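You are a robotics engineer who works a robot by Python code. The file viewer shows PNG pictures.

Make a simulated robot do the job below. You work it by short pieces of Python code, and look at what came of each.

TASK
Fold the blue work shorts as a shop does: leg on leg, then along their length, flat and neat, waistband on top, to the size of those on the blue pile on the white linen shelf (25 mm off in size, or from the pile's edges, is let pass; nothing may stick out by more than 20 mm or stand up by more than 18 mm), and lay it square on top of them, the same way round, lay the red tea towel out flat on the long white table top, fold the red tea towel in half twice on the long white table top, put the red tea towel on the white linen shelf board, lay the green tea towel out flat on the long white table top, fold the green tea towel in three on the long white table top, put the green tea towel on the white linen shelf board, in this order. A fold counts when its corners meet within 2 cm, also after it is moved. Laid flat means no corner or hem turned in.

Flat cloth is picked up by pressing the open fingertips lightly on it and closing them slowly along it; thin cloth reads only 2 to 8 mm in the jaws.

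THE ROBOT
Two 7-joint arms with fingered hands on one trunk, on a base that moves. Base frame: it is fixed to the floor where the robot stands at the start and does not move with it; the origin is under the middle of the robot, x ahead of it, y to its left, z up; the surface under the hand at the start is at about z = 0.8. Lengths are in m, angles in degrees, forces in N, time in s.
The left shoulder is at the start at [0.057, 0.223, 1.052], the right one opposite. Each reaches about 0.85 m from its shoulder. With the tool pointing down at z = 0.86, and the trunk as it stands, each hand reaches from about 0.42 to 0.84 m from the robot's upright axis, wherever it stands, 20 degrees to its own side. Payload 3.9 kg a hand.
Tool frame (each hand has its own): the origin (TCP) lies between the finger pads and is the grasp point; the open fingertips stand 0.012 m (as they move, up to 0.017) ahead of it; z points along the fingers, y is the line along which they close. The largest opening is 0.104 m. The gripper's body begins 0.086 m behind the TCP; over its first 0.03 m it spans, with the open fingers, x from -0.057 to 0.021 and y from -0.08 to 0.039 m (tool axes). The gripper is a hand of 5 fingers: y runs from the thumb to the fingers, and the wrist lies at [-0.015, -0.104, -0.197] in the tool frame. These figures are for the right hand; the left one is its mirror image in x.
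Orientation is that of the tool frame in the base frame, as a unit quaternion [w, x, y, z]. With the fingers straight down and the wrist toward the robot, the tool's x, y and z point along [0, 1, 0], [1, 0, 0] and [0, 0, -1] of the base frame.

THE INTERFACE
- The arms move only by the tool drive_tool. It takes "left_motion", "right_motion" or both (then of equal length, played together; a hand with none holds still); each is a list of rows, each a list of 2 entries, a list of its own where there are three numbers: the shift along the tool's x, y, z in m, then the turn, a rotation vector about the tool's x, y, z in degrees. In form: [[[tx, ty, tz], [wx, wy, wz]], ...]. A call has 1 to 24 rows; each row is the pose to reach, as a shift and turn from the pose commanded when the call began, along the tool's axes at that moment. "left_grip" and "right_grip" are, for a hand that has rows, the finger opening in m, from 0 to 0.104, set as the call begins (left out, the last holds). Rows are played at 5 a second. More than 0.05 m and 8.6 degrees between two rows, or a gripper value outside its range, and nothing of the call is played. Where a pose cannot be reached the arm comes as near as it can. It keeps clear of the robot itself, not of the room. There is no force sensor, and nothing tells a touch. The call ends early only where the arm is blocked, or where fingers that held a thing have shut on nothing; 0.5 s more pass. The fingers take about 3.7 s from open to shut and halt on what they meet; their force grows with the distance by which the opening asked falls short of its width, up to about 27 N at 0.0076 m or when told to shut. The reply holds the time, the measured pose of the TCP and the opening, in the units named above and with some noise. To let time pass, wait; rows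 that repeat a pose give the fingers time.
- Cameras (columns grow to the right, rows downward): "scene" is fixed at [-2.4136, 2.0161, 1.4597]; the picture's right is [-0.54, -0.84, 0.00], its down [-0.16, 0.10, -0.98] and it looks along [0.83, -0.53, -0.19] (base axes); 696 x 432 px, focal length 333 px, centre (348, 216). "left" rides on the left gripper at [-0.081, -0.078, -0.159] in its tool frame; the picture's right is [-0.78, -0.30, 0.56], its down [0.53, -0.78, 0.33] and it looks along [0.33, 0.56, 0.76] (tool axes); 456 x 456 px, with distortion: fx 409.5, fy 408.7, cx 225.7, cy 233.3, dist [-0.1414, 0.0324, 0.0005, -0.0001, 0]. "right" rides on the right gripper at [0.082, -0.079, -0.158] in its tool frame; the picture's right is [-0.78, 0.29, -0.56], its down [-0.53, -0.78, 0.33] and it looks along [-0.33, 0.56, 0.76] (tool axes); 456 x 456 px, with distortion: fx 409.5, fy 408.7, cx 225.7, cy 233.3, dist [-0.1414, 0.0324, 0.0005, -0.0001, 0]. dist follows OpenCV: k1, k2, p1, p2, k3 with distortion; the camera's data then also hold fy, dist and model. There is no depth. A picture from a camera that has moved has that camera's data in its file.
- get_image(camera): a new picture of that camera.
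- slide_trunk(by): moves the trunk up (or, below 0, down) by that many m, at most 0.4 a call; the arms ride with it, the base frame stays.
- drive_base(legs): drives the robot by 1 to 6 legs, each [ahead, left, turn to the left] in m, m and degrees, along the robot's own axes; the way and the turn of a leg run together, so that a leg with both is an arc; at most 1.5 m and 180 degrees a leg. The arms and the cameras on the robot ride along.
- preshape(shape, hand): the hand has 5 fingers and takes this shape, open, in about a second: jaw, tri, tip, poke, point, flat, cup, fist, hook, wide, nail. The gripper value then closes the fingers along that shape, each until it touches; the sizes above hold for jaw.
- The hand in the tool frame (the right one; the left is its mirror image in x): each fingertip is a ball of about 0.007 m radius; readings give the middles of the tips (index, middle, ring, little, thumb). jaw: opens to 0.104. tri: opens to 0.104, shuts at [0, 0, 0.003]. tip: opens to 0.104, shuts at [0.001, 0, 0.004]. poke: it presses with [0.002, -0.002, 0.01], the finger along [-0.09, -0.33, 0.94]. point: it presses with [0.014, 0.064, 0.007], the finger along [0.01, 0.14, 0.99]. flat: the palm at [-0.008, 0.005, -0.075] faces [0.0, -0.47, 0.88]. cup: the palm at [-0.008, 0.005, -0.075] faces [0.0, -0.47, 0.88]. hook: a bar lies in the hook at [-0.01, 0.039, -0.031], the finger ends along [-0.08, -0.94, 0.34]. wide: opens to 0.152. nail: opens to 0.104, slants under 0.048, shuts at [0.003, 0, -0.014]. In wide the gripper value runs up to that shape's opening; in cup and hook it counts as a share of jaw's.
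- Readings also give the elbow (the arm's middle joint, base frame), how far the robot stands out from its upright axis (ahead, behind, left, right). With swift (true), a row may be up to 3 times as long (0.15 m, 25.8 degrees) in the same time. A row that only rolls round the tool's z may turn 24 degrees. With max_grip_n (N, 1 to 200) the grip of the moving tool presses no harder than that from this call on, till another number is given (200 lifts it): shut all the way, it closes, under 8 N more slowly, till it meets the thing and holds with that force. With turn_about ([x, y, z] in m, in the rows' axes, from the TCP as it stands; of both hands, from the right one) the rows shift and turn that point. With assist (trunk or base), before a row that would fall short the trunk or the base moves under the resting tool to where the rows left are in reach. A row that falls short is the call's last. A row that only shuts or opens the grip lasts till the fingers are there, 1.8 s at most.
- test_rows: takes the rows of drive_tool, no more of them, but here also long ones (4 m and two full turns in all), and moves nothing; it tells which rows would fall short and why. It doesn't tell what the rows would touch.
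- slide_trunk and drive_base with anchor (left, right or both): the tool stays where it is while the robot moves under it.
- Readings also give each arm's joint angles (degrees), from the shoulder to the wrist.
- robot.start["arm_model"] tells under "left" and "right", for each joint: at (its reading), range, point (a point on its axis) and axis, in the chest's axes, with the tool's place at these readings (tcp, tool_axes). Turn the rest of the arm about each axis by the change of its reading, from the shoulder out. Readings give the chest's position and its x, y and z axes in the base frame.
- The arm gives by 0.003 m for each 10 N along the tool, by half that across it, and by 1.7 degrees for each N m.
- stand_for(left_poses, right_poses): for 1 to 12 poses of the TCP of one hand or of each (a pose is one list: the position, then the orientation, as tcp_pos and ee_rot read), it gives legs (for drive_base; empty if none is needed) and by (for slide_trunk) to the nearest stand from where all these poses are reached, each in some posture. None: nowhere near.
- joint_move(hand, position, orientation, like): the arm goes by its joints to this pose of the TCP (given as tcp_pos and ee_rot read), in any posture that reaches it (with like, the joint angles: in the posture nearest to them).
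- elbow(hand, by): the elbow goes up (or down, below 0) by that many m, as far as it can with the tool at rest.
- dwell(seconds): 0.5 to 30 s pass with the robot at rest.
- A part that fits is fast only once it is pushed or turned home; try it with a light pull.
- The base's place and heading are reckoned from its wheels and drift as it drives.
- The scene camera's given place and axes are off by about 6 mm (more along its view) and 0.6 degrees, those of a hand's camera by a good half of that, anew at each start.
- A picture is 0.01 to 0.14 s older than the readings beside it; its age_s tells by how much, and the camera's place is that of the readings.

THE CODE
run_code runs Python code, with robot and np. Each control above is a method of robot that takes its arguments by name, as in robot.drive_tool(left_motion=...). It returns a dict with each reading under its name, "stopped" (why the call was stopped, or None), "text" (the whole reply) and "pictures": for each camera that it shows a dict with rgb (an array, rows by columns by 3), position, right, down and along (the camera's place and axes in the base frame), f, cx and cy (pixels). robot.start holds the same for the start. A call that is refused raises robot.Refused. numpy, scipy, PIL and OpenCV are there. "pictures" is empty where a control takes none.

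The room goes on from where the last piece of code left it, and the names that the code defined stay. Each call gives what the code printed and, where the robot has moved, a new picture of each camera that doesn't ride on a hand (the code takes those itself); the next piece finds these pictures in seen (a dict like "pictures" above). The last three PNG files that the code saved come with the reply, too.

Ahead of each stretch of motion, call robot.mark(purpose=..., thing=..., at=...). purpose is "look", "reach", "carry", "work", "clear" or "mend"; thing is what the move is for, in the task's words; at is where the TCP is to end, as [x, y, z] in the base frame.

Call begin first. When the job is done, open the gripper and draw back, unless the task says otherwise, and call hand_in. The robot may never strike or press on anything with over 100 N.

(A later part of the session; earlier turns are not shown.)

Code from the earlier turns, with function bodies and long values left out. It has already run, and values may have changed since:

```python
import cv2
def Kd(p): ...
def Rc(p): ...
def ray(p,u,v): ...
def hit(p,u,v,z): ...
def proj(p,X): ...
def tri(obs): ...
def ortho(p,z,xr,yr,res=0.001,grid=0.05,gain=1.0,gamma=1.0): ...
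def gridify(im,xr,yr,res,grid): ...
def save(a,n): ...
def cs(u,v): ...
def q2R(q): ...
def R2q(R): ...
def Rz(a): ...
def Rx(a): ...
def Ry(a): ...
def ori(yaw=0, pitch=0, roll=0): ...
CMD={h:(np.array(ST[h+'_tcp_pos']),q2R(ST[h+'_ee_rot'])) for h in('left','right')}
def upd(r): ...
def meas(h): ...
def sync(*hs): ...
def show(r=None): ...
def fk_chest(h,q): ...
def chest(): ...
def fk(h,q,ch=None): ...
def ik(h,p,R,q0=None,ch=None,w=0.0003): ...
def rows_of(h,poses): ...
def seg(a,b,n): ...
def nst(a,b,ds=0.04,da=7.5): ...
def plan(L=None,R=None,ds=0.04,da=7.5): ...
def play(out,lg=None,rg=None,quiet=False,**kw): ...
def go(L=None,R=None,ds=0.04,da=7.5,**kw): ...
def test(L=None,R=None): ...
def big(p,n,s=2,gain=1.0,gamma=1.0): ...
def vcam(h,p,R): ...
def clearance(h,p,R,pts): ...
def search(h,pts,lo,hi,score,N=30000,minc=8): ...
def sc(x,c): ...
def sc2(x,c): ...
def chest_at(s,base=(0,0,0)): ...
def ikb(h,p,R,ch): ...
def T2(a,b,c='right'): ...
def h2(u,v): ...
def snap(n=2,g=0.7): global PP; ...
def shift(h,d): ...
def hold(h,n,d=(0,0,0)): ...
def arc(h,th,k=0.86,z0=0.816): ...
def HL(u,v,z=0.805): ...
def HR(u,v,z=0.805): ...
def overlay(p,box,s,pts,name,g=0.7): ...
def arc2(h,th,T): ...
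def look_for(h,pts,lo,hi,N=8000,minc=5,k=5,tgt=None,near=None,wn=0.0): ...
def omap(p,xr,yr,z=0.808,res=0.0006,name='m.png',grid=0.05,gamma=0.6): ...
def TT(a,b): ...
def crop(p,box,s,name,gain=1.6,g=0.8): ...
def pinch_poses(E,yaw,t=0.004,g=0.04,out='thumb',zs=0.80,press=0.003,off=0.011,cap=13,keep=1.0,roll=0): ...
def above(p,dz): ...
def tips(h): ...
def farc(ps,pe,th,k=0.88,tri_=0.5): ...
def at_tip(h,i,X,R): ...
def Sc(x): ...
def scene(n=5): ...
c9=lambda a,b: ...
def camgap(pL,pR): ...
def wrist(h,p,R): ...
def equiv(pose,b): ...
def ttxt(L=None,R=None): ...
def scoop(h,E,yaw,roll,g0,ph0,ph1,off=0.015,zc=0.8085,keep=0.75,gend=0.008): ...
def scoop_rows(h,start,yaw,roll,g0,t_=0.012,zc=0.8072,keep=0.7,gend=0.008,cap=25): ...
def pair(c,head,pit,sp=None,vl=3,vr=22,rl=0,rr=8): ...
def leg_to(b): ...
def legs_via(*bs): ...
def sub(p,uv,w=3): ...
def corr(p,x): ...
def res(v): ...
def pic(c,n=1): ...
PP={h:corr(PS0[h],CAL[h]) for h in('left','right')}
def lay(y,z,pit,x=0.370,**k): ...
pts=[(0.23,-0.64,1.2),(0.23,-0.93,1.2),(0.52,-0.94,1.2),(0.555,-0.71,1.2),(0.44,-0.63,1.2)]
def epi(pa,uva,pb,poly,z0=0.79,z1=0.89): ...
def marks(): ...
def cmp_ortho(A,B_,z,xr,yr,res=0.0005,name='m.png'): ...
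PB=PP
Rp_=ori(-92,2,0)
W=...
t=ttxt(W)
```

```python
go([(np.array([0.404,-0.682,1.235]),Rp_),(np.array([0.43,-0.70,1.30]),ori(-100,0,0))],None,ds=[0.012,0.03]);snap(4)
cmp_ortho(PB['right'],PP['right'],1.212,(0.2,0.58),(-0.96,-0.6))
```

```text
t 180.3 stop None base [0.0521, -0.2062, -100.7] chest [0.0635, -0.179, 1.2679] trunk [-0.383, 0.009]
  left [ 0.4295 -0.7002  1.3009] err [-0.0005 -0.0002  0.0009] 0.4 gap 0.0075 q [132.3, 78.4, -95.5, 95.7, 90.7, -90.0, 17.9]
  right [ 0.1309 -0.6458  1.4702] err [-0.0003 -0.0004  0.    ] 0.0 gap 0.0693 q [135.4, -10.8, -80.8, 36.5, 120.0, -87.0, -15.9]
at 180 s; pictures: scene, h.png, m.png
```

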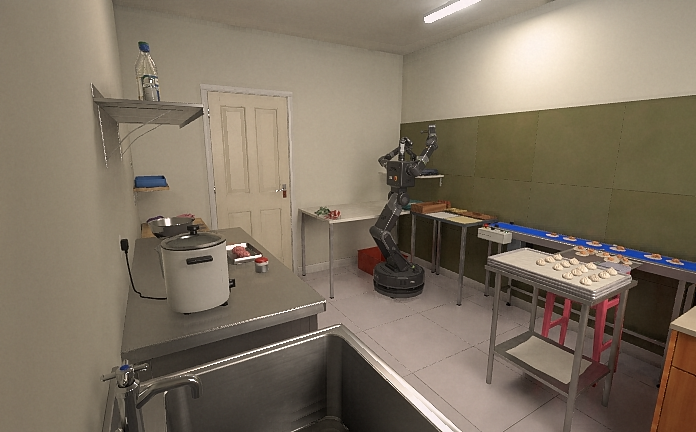

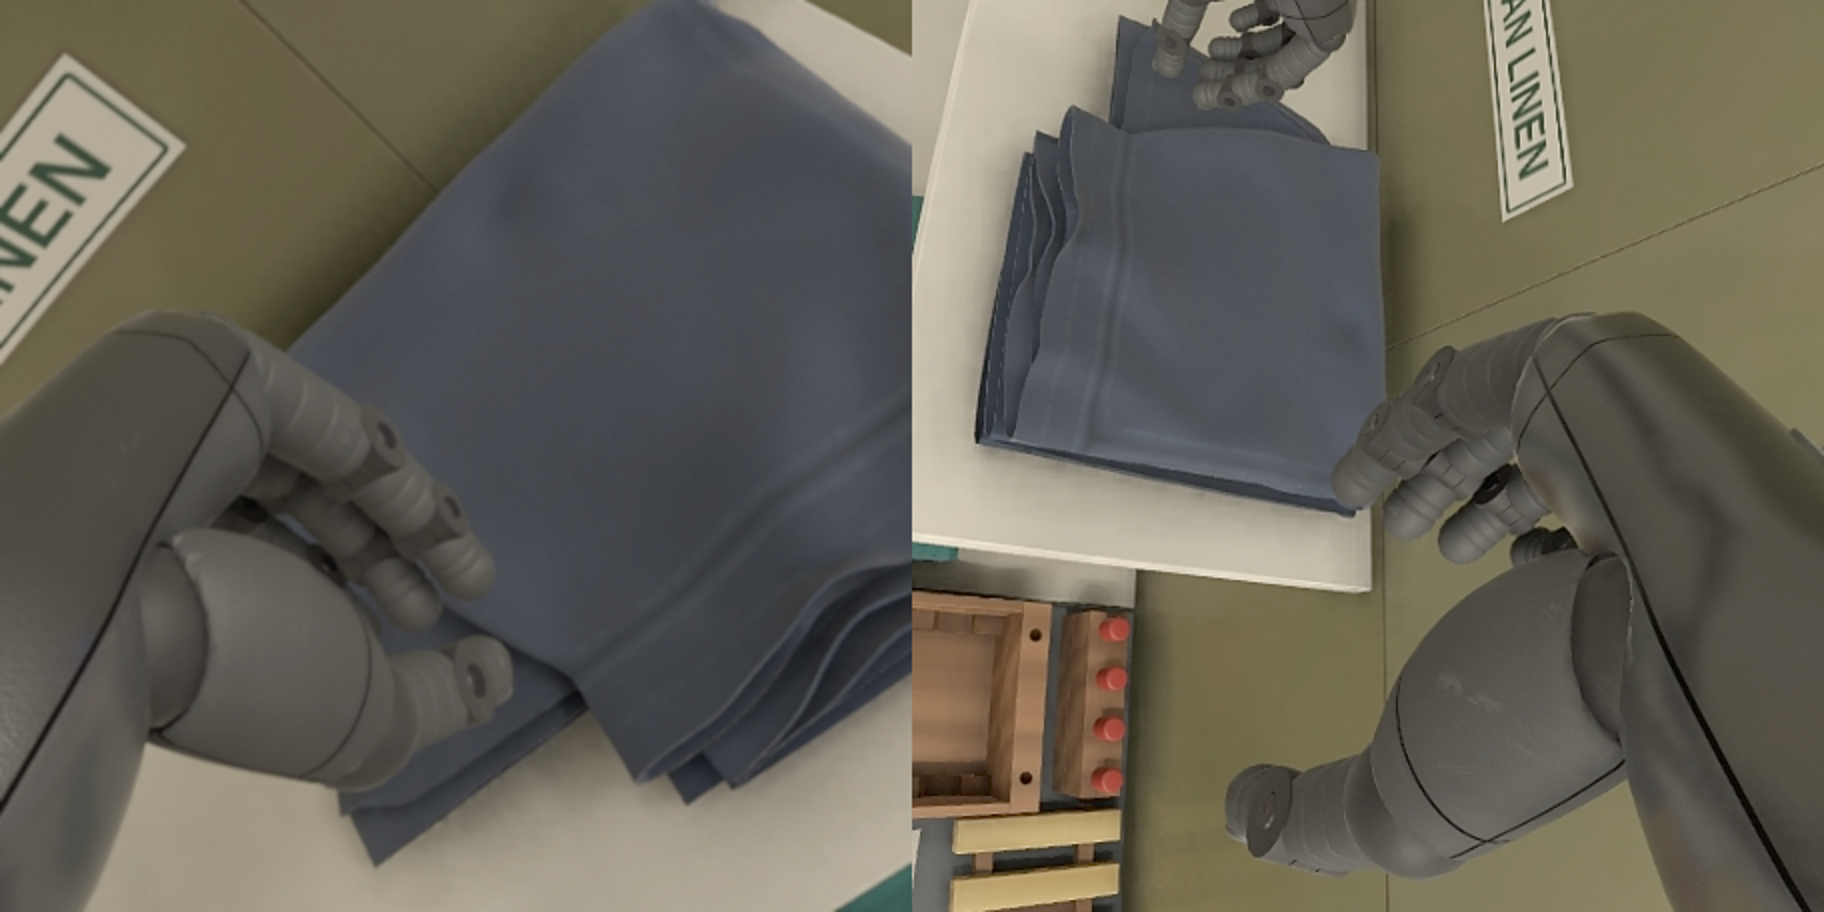

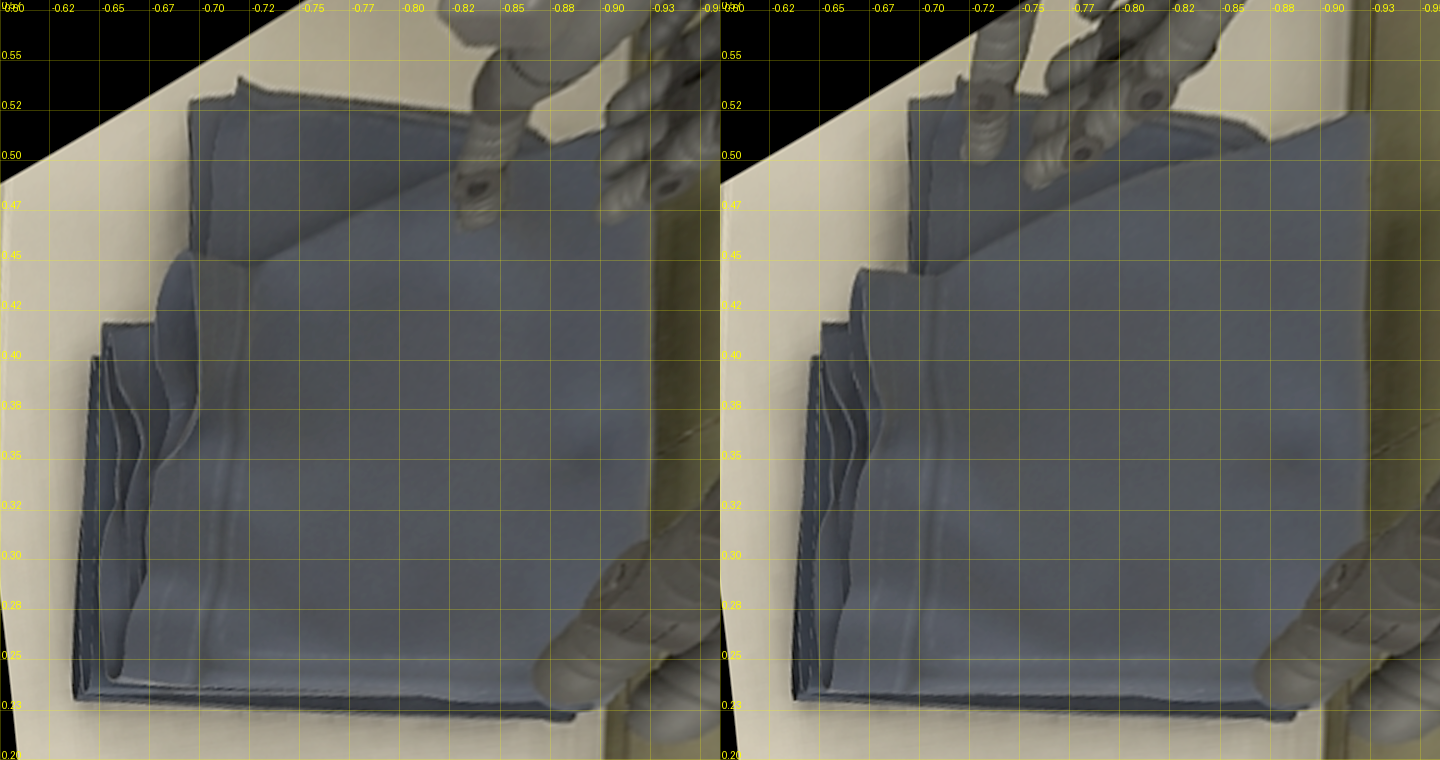

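```python
for nm,a,b in [('upper outer',(640,778),(1074,107)),('notch',(575,678),(1130,136)),('lower outer',(731,787),(1036,150)),('pile wb corner',(687,804),(1038,132)),('hem bottom',(376,866),(1119,15)),('hem top',(340,812),(1155,21)),('thumb dent',(515,190),(1340,330)),('dent',(862,566),(1052,262))]:
    print(nm,TT(a,b))
A=pic('left',10);Bq=pic('right',10)
def sweep(views,xr,yr,zs,res=0.002,win=15,sig=6):
    sc=[]
    for z in zs:
        I=[]
        for p in views:
            g=ortho(p,z,xr,yr,res,0).astype(np.float32).mean(2);g=np.log(g+5)
            g=cv2.GaussianBlur(g,(0,0),0.8)-cv2.GaussianBlur(g,(0,0),sig);I.append(np.clip(g,-0.06,0.06))
        a,b=I[:2];f=lambda x:cv2.GaussianBlur(x,(0,0),win/2.5)
        sc.append(f(a*b)/np.sqrt(f(a*a)*f(b*b)+1e-12))
    sc=np.array(sc);return zs[sc.argmax(0)],sc.max(0)
zs=np.arange(1.195,1.25,0.001)
Z,Cf=sweep([A,Bq],(0.22,0.53),(-0.93,-0.64),zs)
np.set_printoptions(linewidth=200)
print(np.where(Cf>0.55,((Z-1.2)*1000).round(),-99)[5::10,5::10].astype(int))
```

```text
upper outer (array([ 0.4332, -0.6639,  1.2267]), [0.0019, 0.0019])
notch (array([ 0.4372, -0.7044,  1.216 ]), [0.0025, 0.0025])
lower outer (array([ 0.4197, -0.6544,  1.194 ]), [0.0036, 0.0036])
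pile wb corner (array([ 0.4363, -0.6575,  1.1884]), [0.002, 0.002])
hem bottom (array([ 0.5547, -0.703 ,  1.1882]), [0.0013, 0.0013])
hem top (array([ 0.5521, -0.7245,  1.2004]), [0.0011, 0.0011])
thumb dent (array([ 0.3432, -0.8627,  1.2337]), [0.0024, 0.0024])
dent (array([ 0.348 , -0.6763,  1.196 ]), [0.0023, 0.0023])
[[ 37  16  13  -3 -99 -99 -99 -99 -99 -99 -99  42  38  36  32]
 [ 47  27  12  -5 -99 -99 -99 -99 -99 -99 -99  48 -99 -99 -99]
 [-99  27  22   7 -99 -99 -99 -99 -99 -99 -99 -99 -99 -99 -99]
 [ -5  26  22  18 -99 -99 -99 -99 -99 -99 -99 -99  29  20  18]
 [ 46  23  22  18  22  20  49  41  20 -99 -99  12  24  20  20]
 [ -5  -5 -99  23  23  18  14  38  23  16  17  31  22  20  18]
 [ -5 -99 -99  30  22  15  15  15  25  15  13  27  22  20  19]
 [  1  39  33  28  20   8 -99  14 -99  14  20  23  23  21  19]
 [-99 -99  18  25  22  15  15  14  14 -99  22  20  28  23  21]
 [-99 -99  24  24  22  17  15  14  11  13  19  23  28  27  25]
 [-99 -99 -99  37  25  20  16  13  13  15  17  19  29  27  25]
 [-99 -99 -99  42  41 -99 -99  14  14  15  18 -99 -99 -99  27]
 [-99 -99  48  47  47 -99 -99  23  20  16  49 -99 -99 -99 -99]
 [-99 -99 -99  49  49 -99 -99  34  36 -99 -99 -99 -99 -99 -99]
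 [-99 -99 -99 -99 -99 -99 -99  36  36 -99 -99 -99  17  15 -99]
 [-99 -99 -99 -99 -99 -99 -99  37  36  35 -99  -5  -5 -99 -99]]
at 180 s; pictures: none, as the robot has not moved
```

```python
sync()
robot.mark(purpose='work',thing='blue work shorts: pat the fold and waistband flat',at=[0.29,-0.675,1.215])
Rq=ori(-92,10,0)
def pat(x,y,z,R,up=0.03): 
    return [(np.array([x,y,z+up]),R),(np.array([x,y,z+0.008]),R),(np.array([x,y,z]),R),(np.array([x,y,z]),R),(np.array([x,y,z+up]),R)]
W=[]
for x,y in[(0.478,-0.898),(0.415,-0.897),(0.345,-0.895),(0.275,-0.888)]: W+=pat(x,y,1.2175,Rq)
o=plan(W,None,ds=0.04);t=ttxt(o['left'][:24]);print(t,len(o['left']))
if t.startswith('every'):
    for i in range(4):
        w=W[5*i:5*i+5]
        go(w[:4],None,ds=0.04,lg=0.004 if i==0 else None,quiet=True);print(meas('left')[0],(meas('left')[0]-CMD['left'][0]).round(4))
        go(w[4:],None,ds=0.04,quiet=True)
    snap(3);cmp_ortho(PB['right'],PP['right'],1.212,(0.2,0.58),(-0.96,-0.6))
```

```text
every row is in reach 28
[ 0.478  -0.8977  1.222 ] [0.     0.0003 0.0045]
[ 0.4131 -0.897   1.2242] [-0.0019  0.      0.0067]
[ 0.3456 -0.8949  1.2222] [0.0006 0.0001 0.0047]
[ 0.2746 -0.888   1.2225] [-0.0004  0.      0.005 ]
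at 191 s; pictures: scene, h.png, m.png
```

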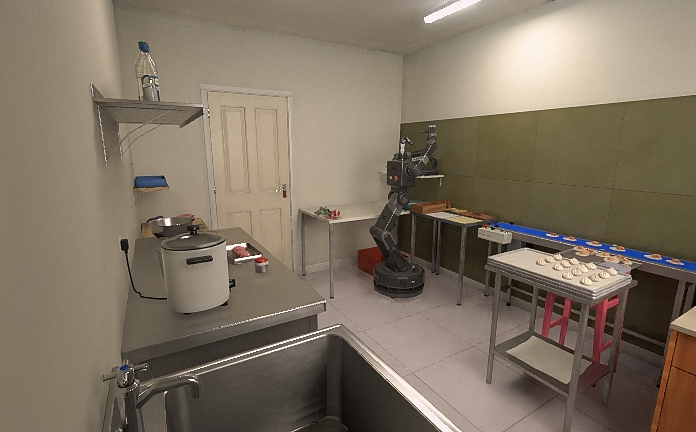

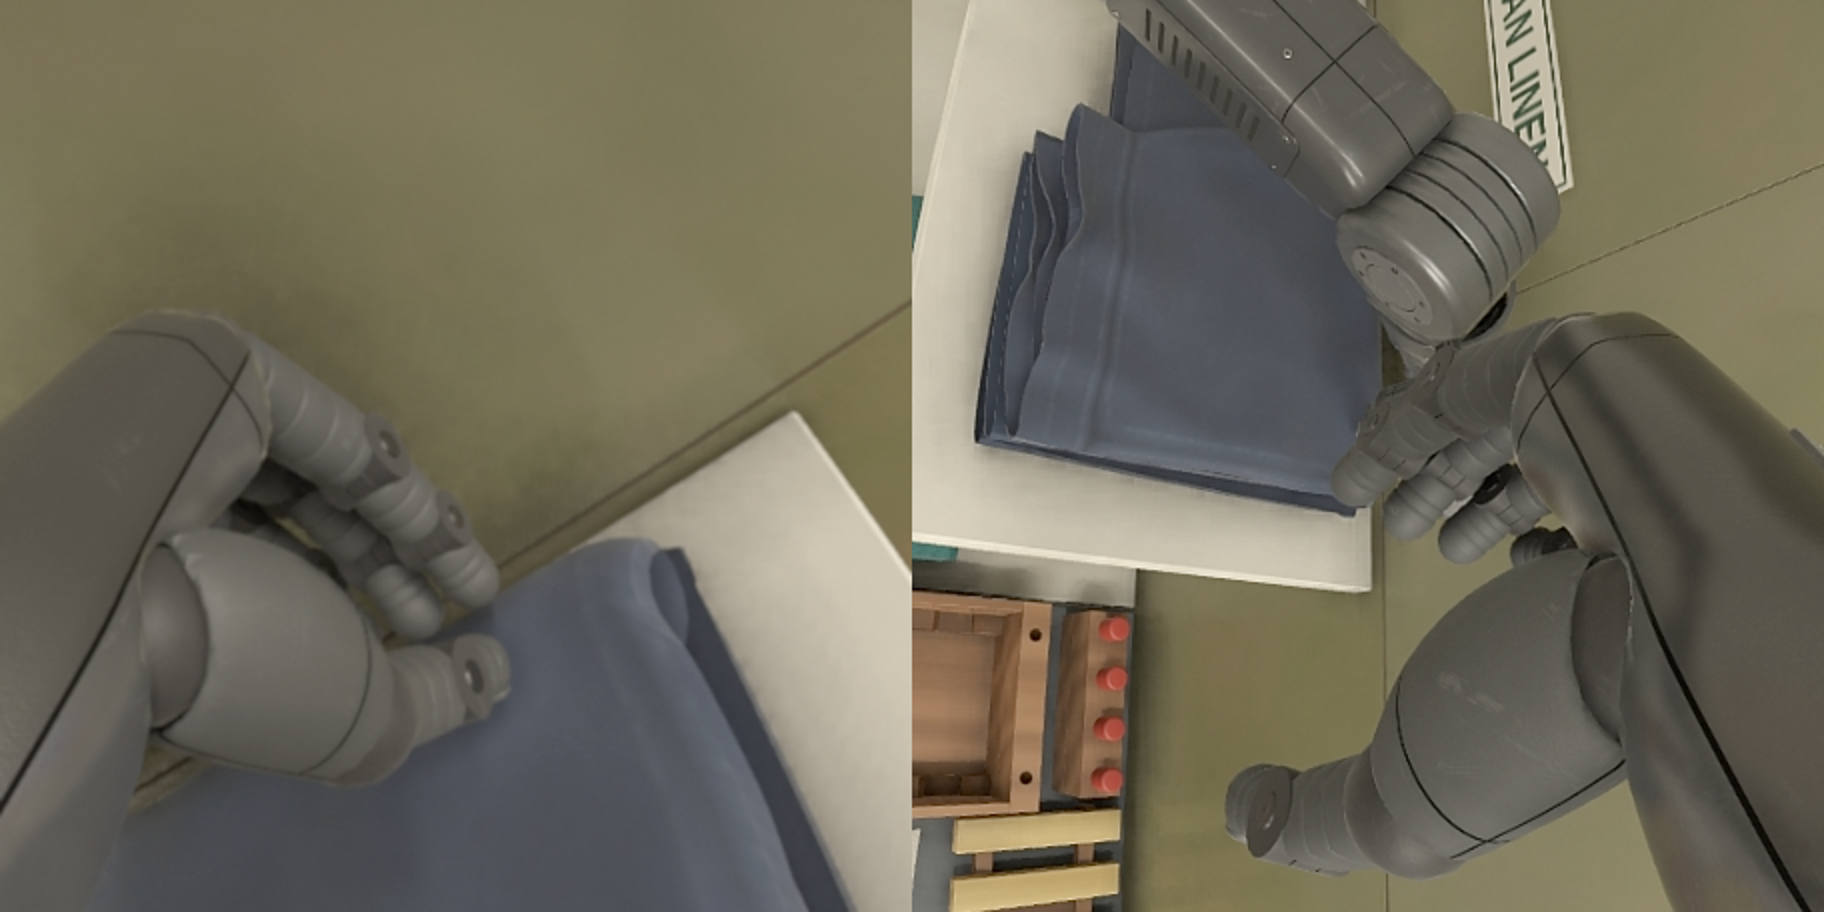

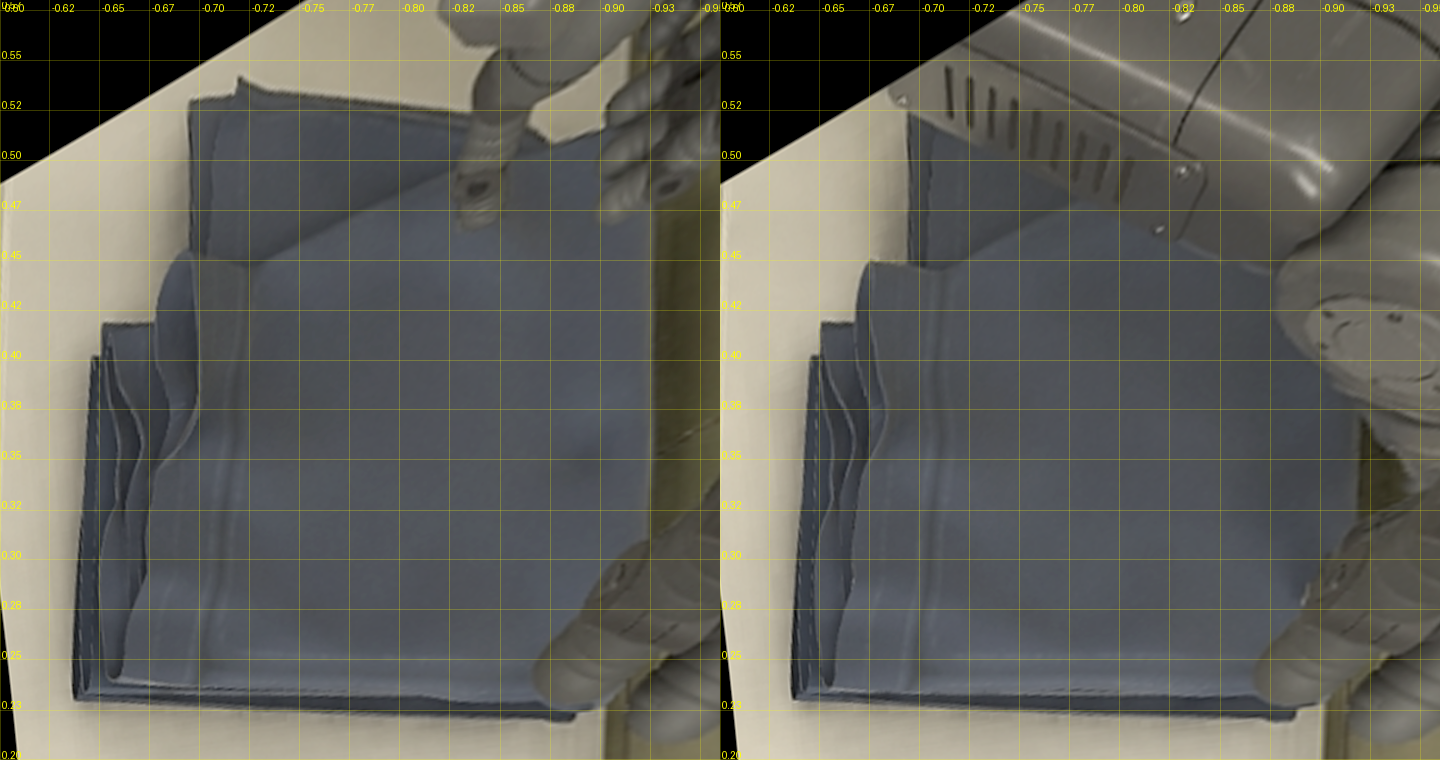

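```python
Rq=ori(-92,2,0)
for x,y in[(0.275,-0.672),(0.35,-0.678),(0.413,-0.674)]:
    w=pat(x,y,1.2115,Rq,up=0.038)
    go(w[:4]+([w[3]]*4 if x>0.4 else []),None,ds=0.04,quiet=True);print(meas('left')[0],(meas('left')[0]-CMD['left'][0]).round(4))
    go(w[4:],None,ds=0.04,quiet=True)
Lv=(np.array([0.50,-0.64,1.40]),ori(-118,-5,0));print(clearance('left',*Lv,pts),ttxt([Lv]))
go([Lv],None,ds=0.045,lg=0.03)
snap(8);cmp_ortho(PP['left'],PP['right'],1.215,(0.2,0.58),(-0.96,-0.6))
Z,Cf=sweep([PP['left'],PP['right']],(0.22,0.53),(-0.93,-0.64),zs)
print(np.where(Cf>0.55,((Z-1.2)*1000).round(),-99)[5::10,5::10].astype(int))
```

```text
[ 0.2754 -0.6724  1.2183] [ 0.0004 -0.0004  0.0068]
[ 0.3516 -0.6786  1.2187] [ 0.0016 -0.0006  0.0072]
[ 0.4139 -0.6737  1.2181] [0.0009 0.0003 0.0066]
-47.4624301197112 every row is in reach
t 201.2 stop None base [0.0521, -0.2062, -100.7] chest [0.0639, -0.1787, 1.2683] trunk [-0.383, 0.009]
  left [ 0.5009 -0.6394  1.3991] err [ 0.0009  0.0006 -0.0009] 0.3 gap 0.0275 q [143.7, 72.0, -90.6, 70.9, 99.6, -111.8, -12.5]
  right [ 0.1314 -0.6454  1.4702] err [0.0005 0.0004 0.    ] 0.0 gap 0.0693 q [135.3, -10.7, -80.8, 36.7, 120.0, -87.0, -15.8]
[[ -5   0  -4  -4  -4 -99 -99 -99 -99 -99 -99 -99 -99 -99 -99]
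 [ 12   6  -4  -4 -99 -99 -99 -99 -99 -99 -99 -99 -99 -99 -99]
 [ 29   0  -4 -99 -99 -99  24 -99 -99 -99 -99 -99 -99 -99  44]
 [ -5   3   1 -99  23  24  25  26 -99 -99 -99 -99  23  15  11]
 [ -5 -99 -99  20  23  24  23  22  20  16 -99  22  20  16  16]
 [ -5 -99 -99 -99  24  22  20  20  19  16  16  19  18  15  15]
 [ -5  -4  -3  16  23  16  19  18 -99  19  18  18  20  16  16]
 [ -3  -3  23  20  19   3 -99 -99 -99 -99 -99  26  20  15  13]
 [ -5  18  19  16  15  10  12  14  14 -99  34  29  18  13  13]
 [ -1  19  16  15  18  15  13  13  14  11  30  18  21  14  12]
 [  1   1  15  19  20  17  15  13  13  15  15  25  25  23  14]
 [-99 -99  16  19  20  17  15  15  15  13  17  31  35  27  27]
 [-99 -99  17  17  20  20  18  18  18  18 -99  15 -99 -99 -99]
 [ -4 -99 -99 -99  29  28  27  30  31 -99 -99 -99 -99 -99 -99]
 [-99 -99 -99  29  29  29  29  30  31  32 -99 -99 -99 -99 -99]
 [-99 -99 -99  -4  29  29  29  31  31  32  32  -4  -5 -99  30]]
at 201 s; pictures: scene, h.png, m.png
```

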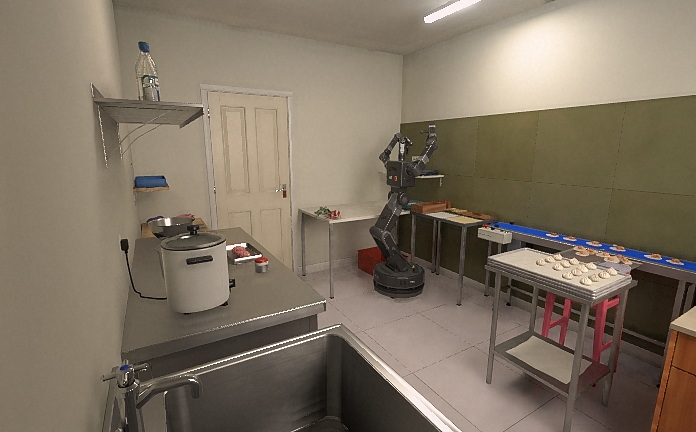

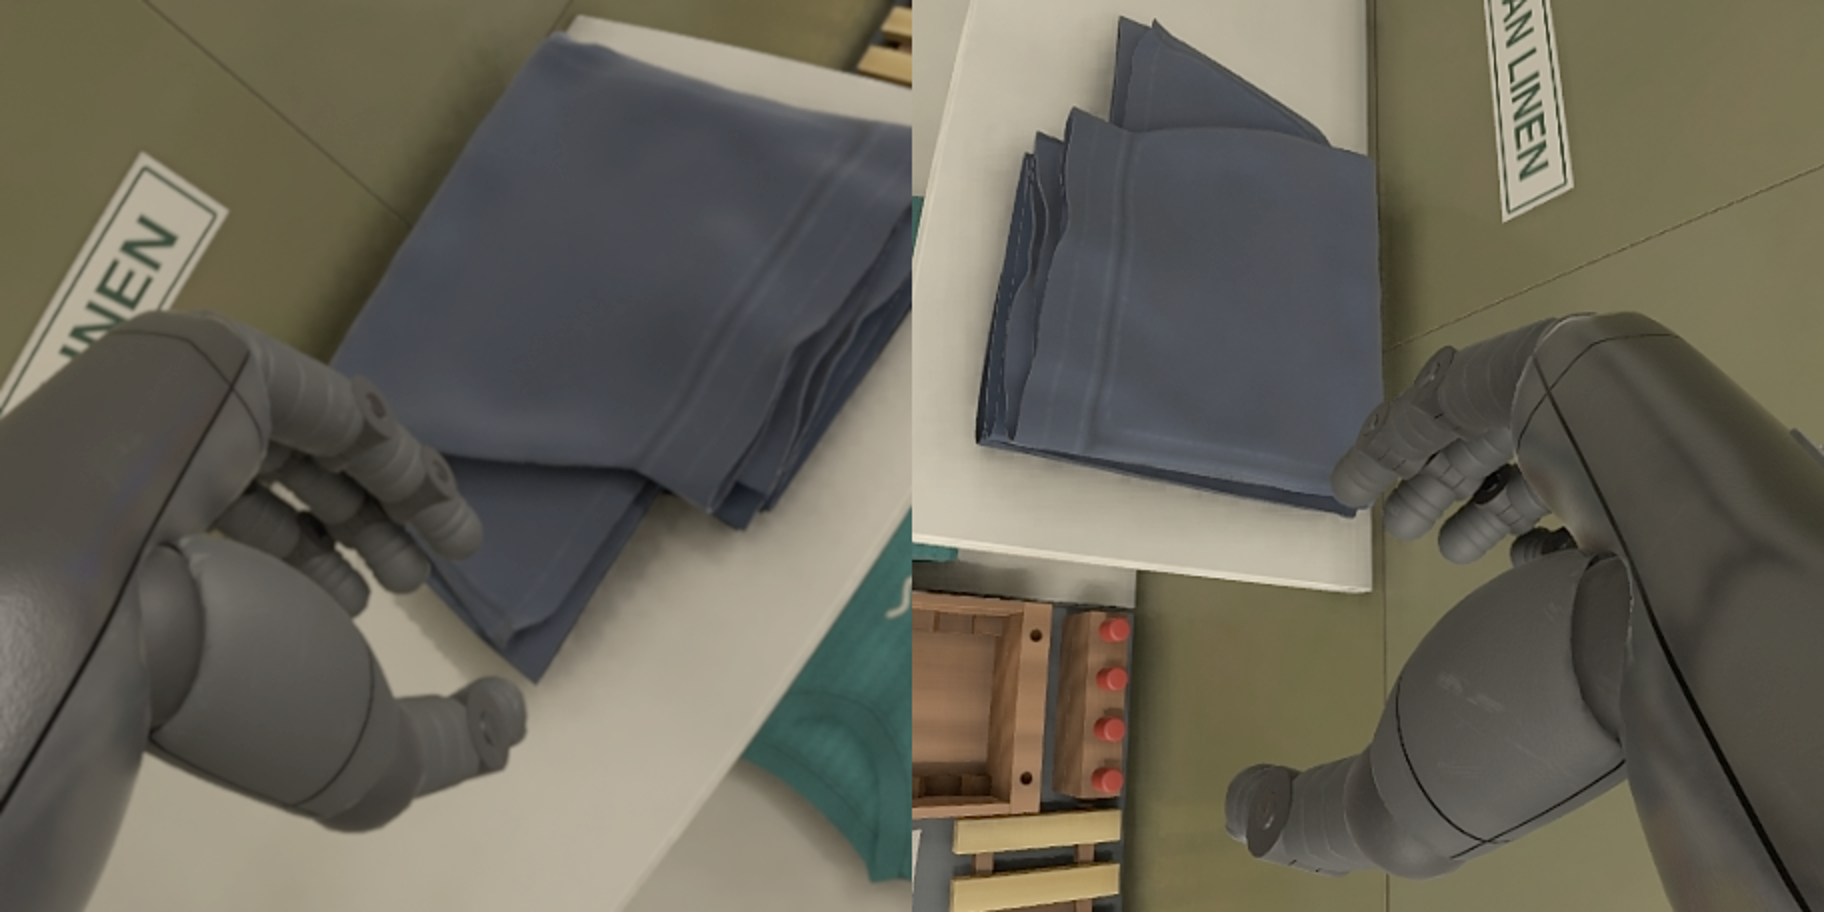

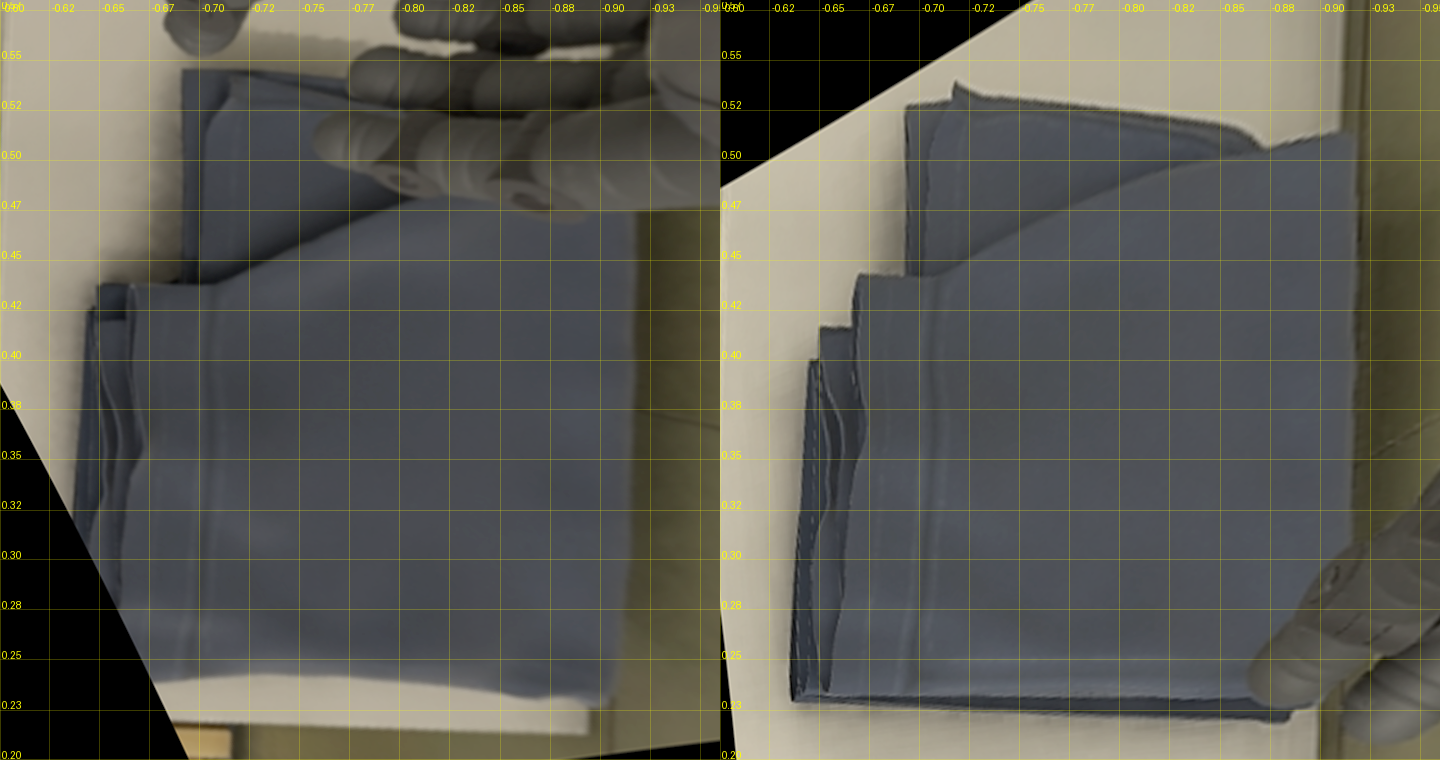

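```python
robot.mark(purpose='reach',thing='red tea towel',at=[0.38,0.39,0.87])
lg_=legs_via((-0.015,-0.06,-58),(-0.03,0.10,0));print(lg_)
r=robot.drive_base(legs=lg_);upd(r);sync();show()
r=robot.slide_trunk(by=-0.12);upd(r);sync();show()
pts=[(0.27,0.28,.82),(0.27,0.5,.82),(0.5,0.28,.82),(0.5,0.5,.82)]
VL=look_for('left',pts,[0.35,0.3,0.98,-70,-30,-20],[0.55,0.6,1.25,30,10,20],N=8000,minc=4,k=4)
VR=look_for('right',pts,[0.3,0.0,0.98,0,-25,-20],[0.55,0.35,1.25,110,15,20],N=8000,minc=4,k=4)
```

```text
[[-0.1597537365500334, -0.039840691727965206, 42.7], [-0.09467993663136107, 0.1385055173679491, 58.0]]
t 206.0 stop None base [-0.0265, 0.0929, -0.8] chest [-0.0552, 0.1013, 1.2683] trunk [-0.383, 0.009]
  left [0.3247 0.6091 1.3994] err [0. 0. 0.] 0.0 gap 0.0275 q [143.7, 72.0, -90.6, 71.2, 99.6, -111.8, -12.1]
  right [0.393  0.246  1.4709] err [0. 0. 0.] 0.0 gap 0.0693 q [135.3, -10.4, -80.8, 37.1, 120.0, -86.9, -15.7]
t 208.0 stop None base [-0.0265, 0.0929, -0.8] chest [-0.0363, 0.0989, 1.1468] trunk [-0.263, 0.129]
  left [0.3261 0.6076 1.2803] err [0. 0. 0.] 0.0 gap 0.0275 q [144.8, 73.2, -84.3, 72.8, 98.1, -115.4, -11.1]
  right [0.3939 0.2451 1.3511] err [0. 0. 0.] 0.0 gap 0.0693 q [125.8, -17.0, -37.9, 41.8, 75.5, -103.6, -9.8]
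0.778 [0.361, 0.409, 1.103, 27.0, -30.0, 0.0] 16 [ 128.   65. -100.  106.  103. -105.   68.] [0.41 0.34 1.28]
0.774 [0.374, 0.477, 1.078, -51.0, -28.0, 3.0] 8 [122.  70. -96. 100. 104. -99. -19.] [0.31 0.42 1.25]
0.77 [0.366, 0.443, 1.091, -58.0, -25.0, 1.0] 4 [122.  68. -94. 103. 109. -98. -20.] [0.29 0.4  1.27]
0.761 [0.419, 0.411, 1.158, -61.0, -23.0, -5.0] 15 [ 121.   53.  -88.   81.  114. -105.  -23.] [0.36 0.39 1.34]
114
0.751 [0.355, 0.28, 1.091, 54.0, -20.0, 0.0] 20 [  95.  -18.  -57.   71.   70. -106.   28.] [0.28 0.31 1.27]
0.738 [0.391, 0.303, 1.176, 58.0, -12.0, 9.0] 19 [ 103.  -21.  -47.   53.   73. -101.   17.] [0.32 0.3  1.36]
0.735 [0.352, 0.304, 1.175, 47.0, -21.0, 5.0] 28 [ 113.  -21.  -61.   53.   87. -102.   32.] [0.29 0.34 1.36]
0.732 [0.398, 0.255, 1.09, 57.0, -20.0, 17.0] 16 [  90.  -13.  -50.   62.   76. -103.   21.] [0.36 0.26 1.28]
485
at 208 s; pictures: scene
```

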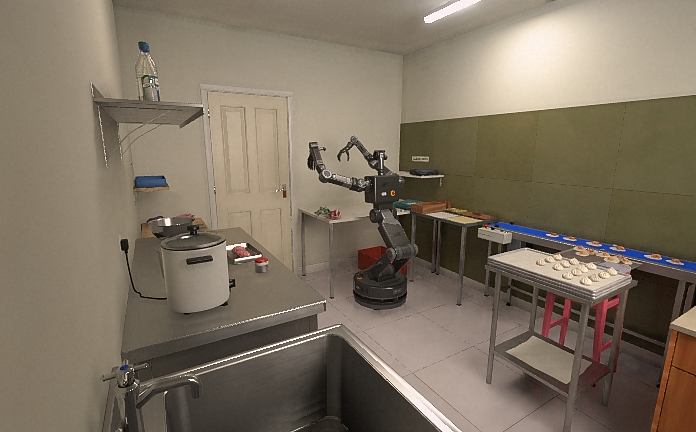

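```python
show()
snap(1)
sc=scene(2)
from PIL import Image
im=Image.fromarray(sc['rgb'] if isinstance(sc,dict) else sc)
im=im.resize((im.width*2,im.height*2),Image.LANCZOS); im.save('s.png')
```

```text
t 208.0 stop None base [-0.0265, 0.0929, -0.8] chest [-0.0363, 0.0989, 1.1468] trunk [-0.263, 0.129]
  left [0.3261 0.6076 1.2803] err [0. 0. 0.] 0.0 gap 0.0275 q [144.8, 73.2, -84.3, 72.8, 98.1, -115.4, -11.1]
  right [0.3939 0.2451 1.3511] err [0. 0. 0.] 0.0 gap 0.0693 q [125.8, -17.0, -37.9, 41.8, 75.5, -103.6, -9.8]
at 208 s; pictures: h.png, s.png
```

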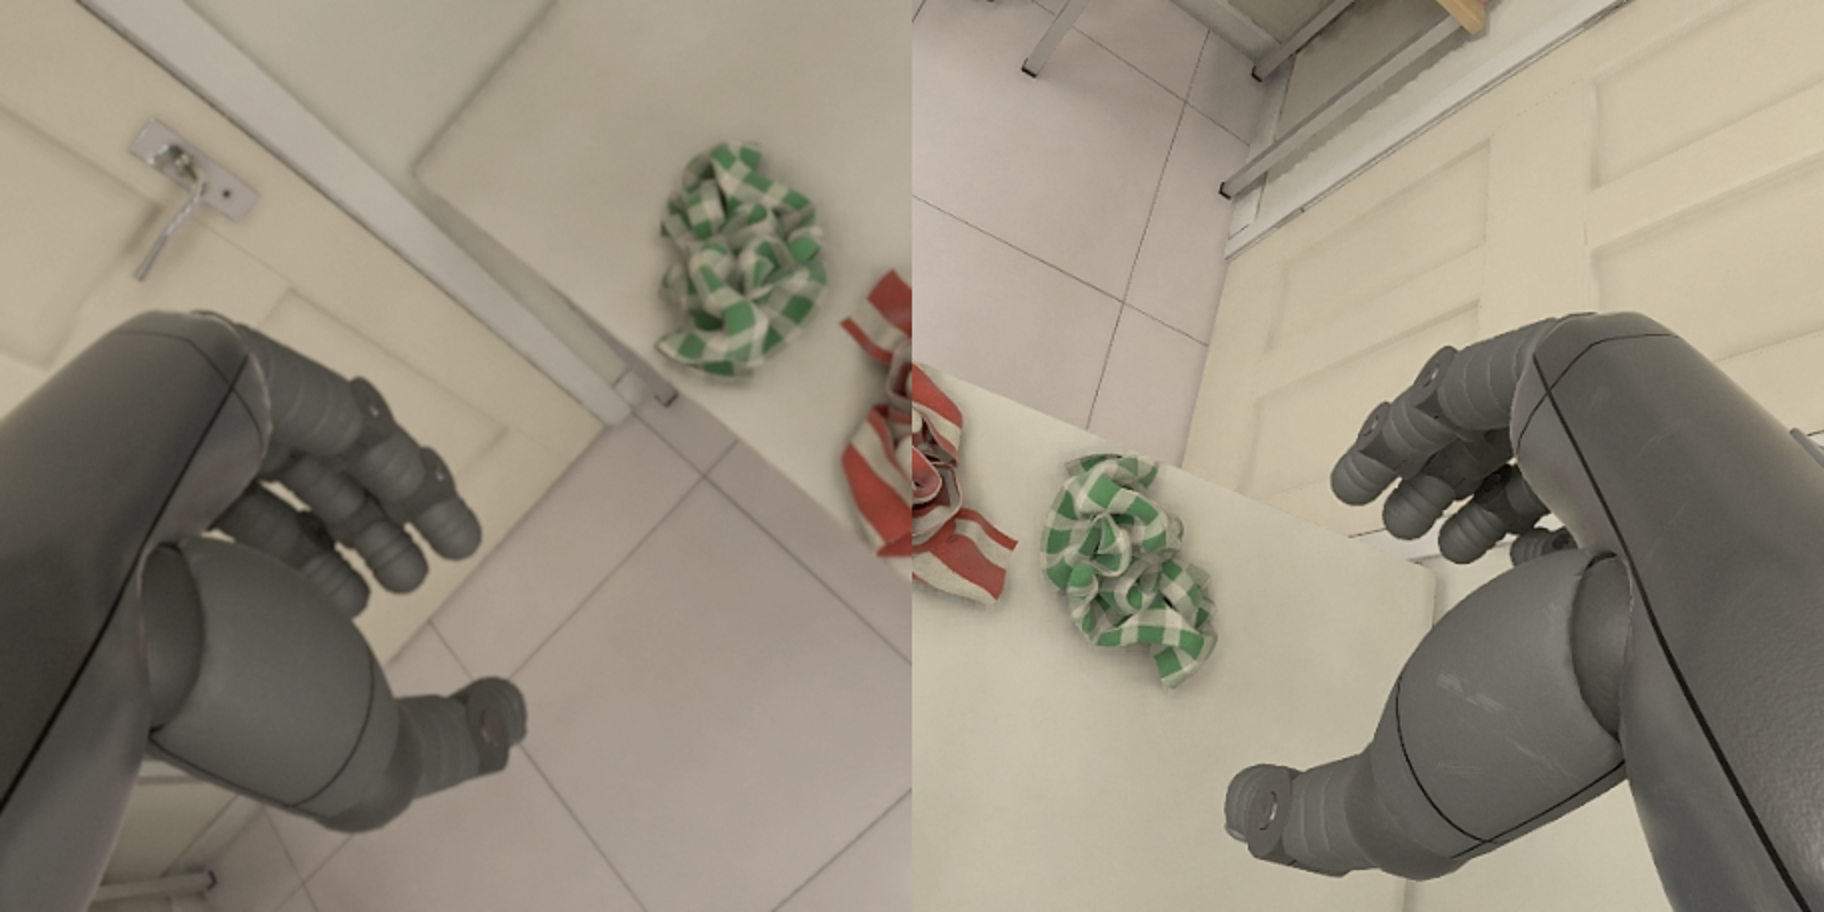

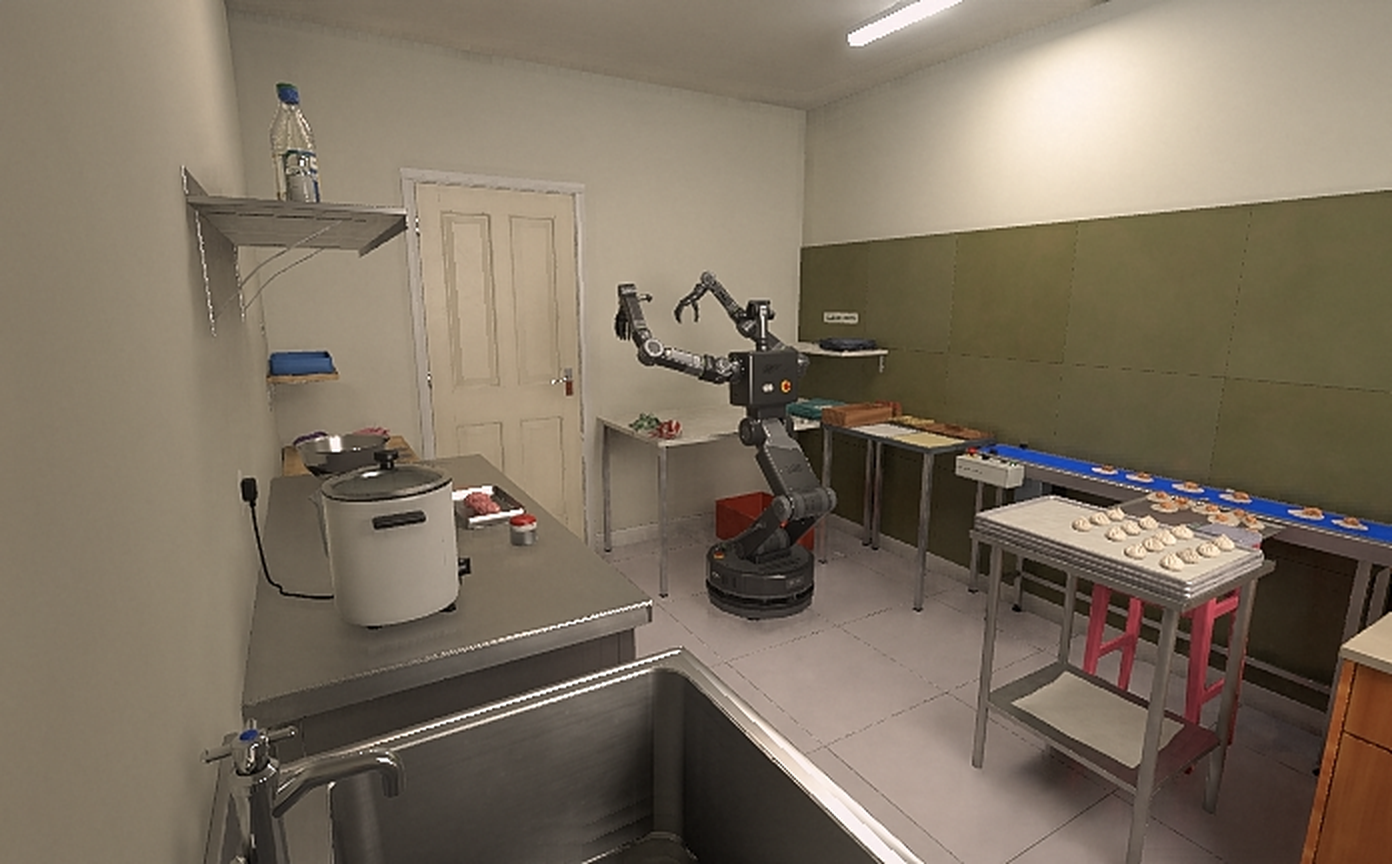

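```python
robot.mark(purpose='reach',thing='red tea towel',at=[0.40,0.45,1.08])
pL=(np.array([0.374,0.477,1.078]),ori(-51,-28,3))
print(vcam('left',*pL)['position'])
print(ttxt([pL],None))
go([pL],None,lg=0.05)
snap(2)
omap(PP['left'],(0.22,0.62),(0.2,0.6),z=0.815,res=0.0005)
```

```text
[0.30553826 0.41902007 1.2515836 ]
every row is in reach
t 210.5 stop None base [-0.0265, 0.0929, -0.8] chest [-0.0358, 0.0985, 1.1485] trunk [-0.263, 0.129]
  left [0.3752 0.4767 1.0768] err [ 0.0012 -0.0003 -0.0012] 0.2 gap 0.0495 q [120.0, 69.9, -94.6, 100.7, 103.5, -98.8, -19.1]
  right [0.3953 0.2453 1.3499] err [ 0.0014  0.0002 -0.0012] 0.1 gap 0.0693 q [125.3, -17.0, -38.1, 42.3, 75.5, -103.5, -9.6]
at 211 s; pictures: scene, h.png, m.png
```

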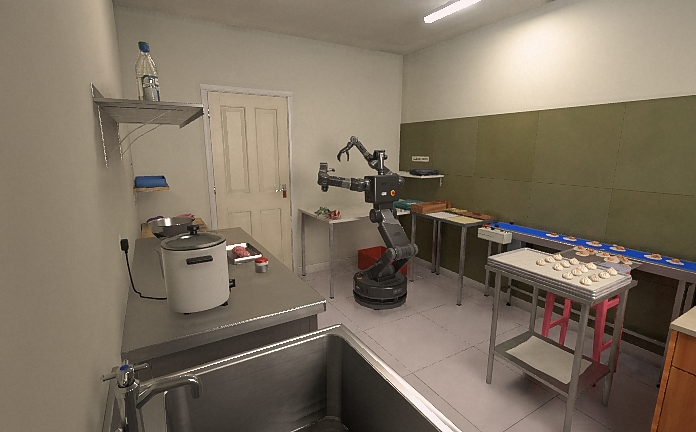

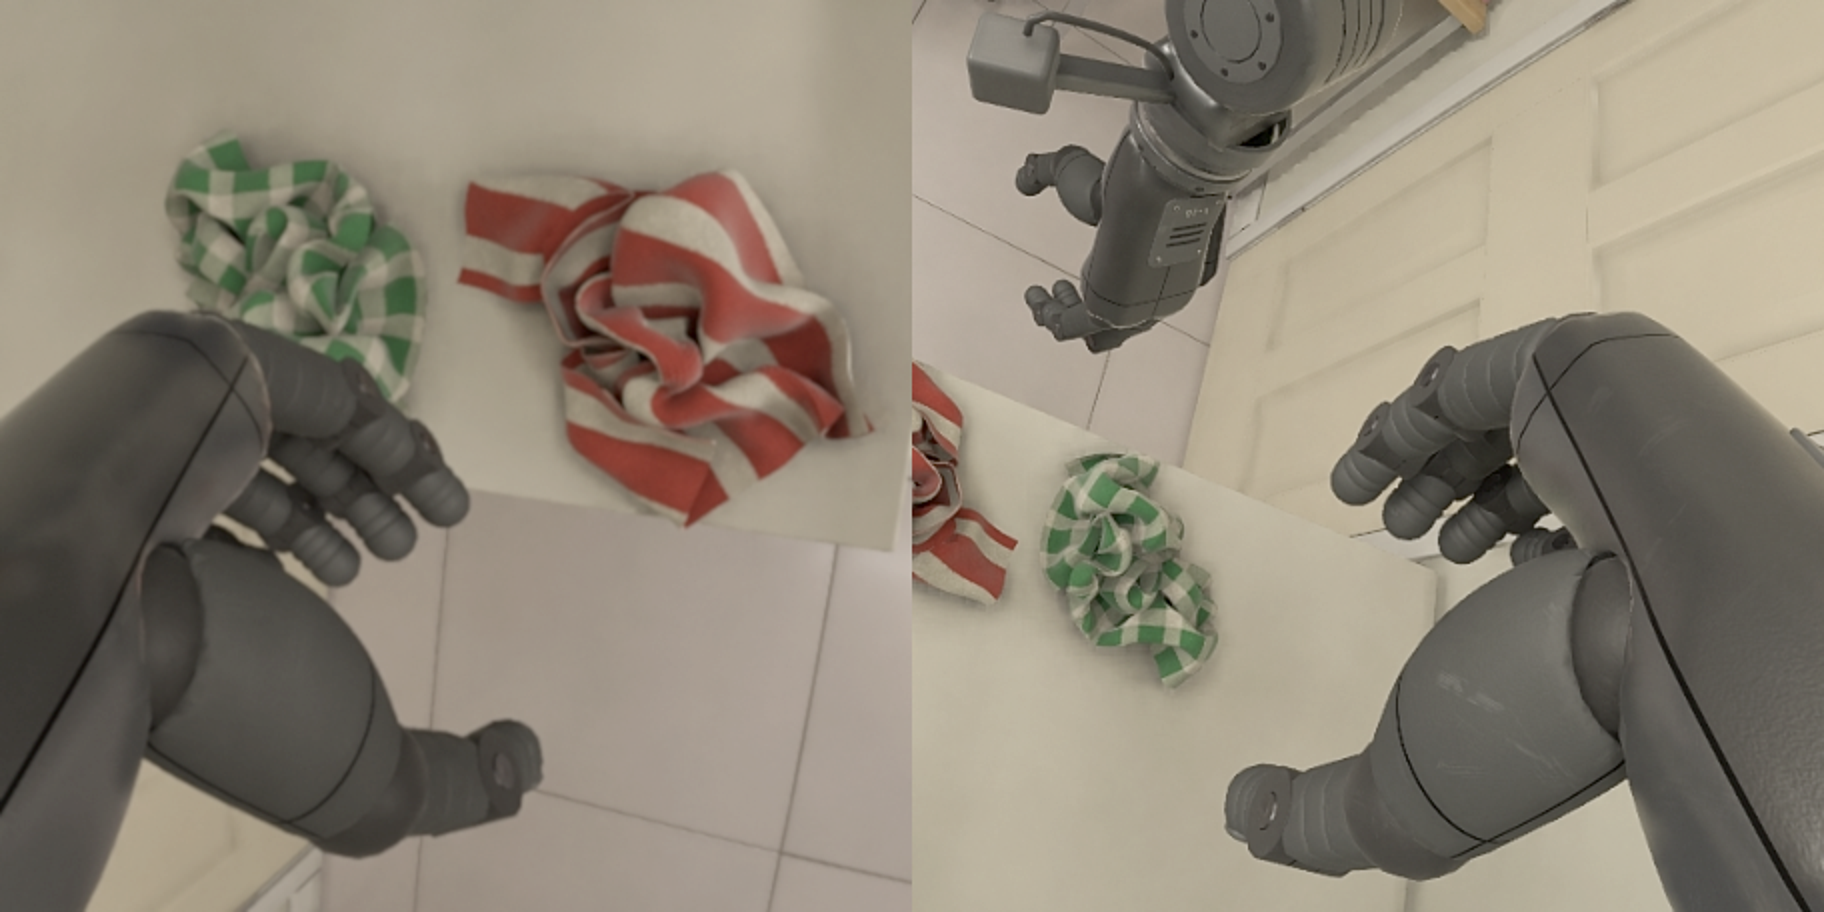

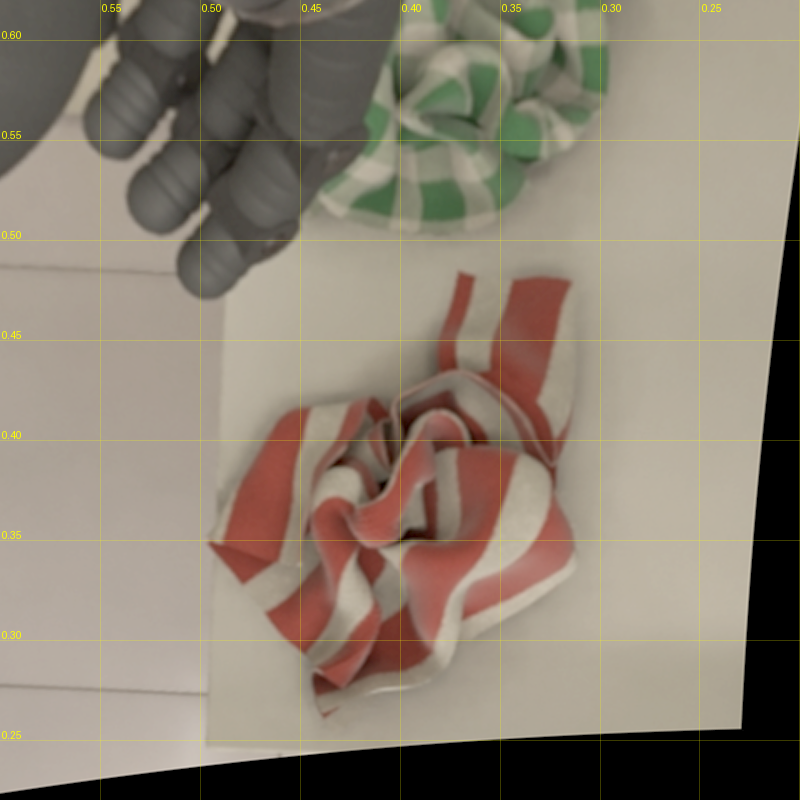

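```python
pl=pic('left',8); pr=pic('right',4)
crop(pl,(220,75,456,275),5,'c1.png')
crop(pr,(0,170,170,360),5,'c2.png')
PL_red=pl;PR_red=pr
```

```text
at 211 s; pictures: c1.png, c2.png
```

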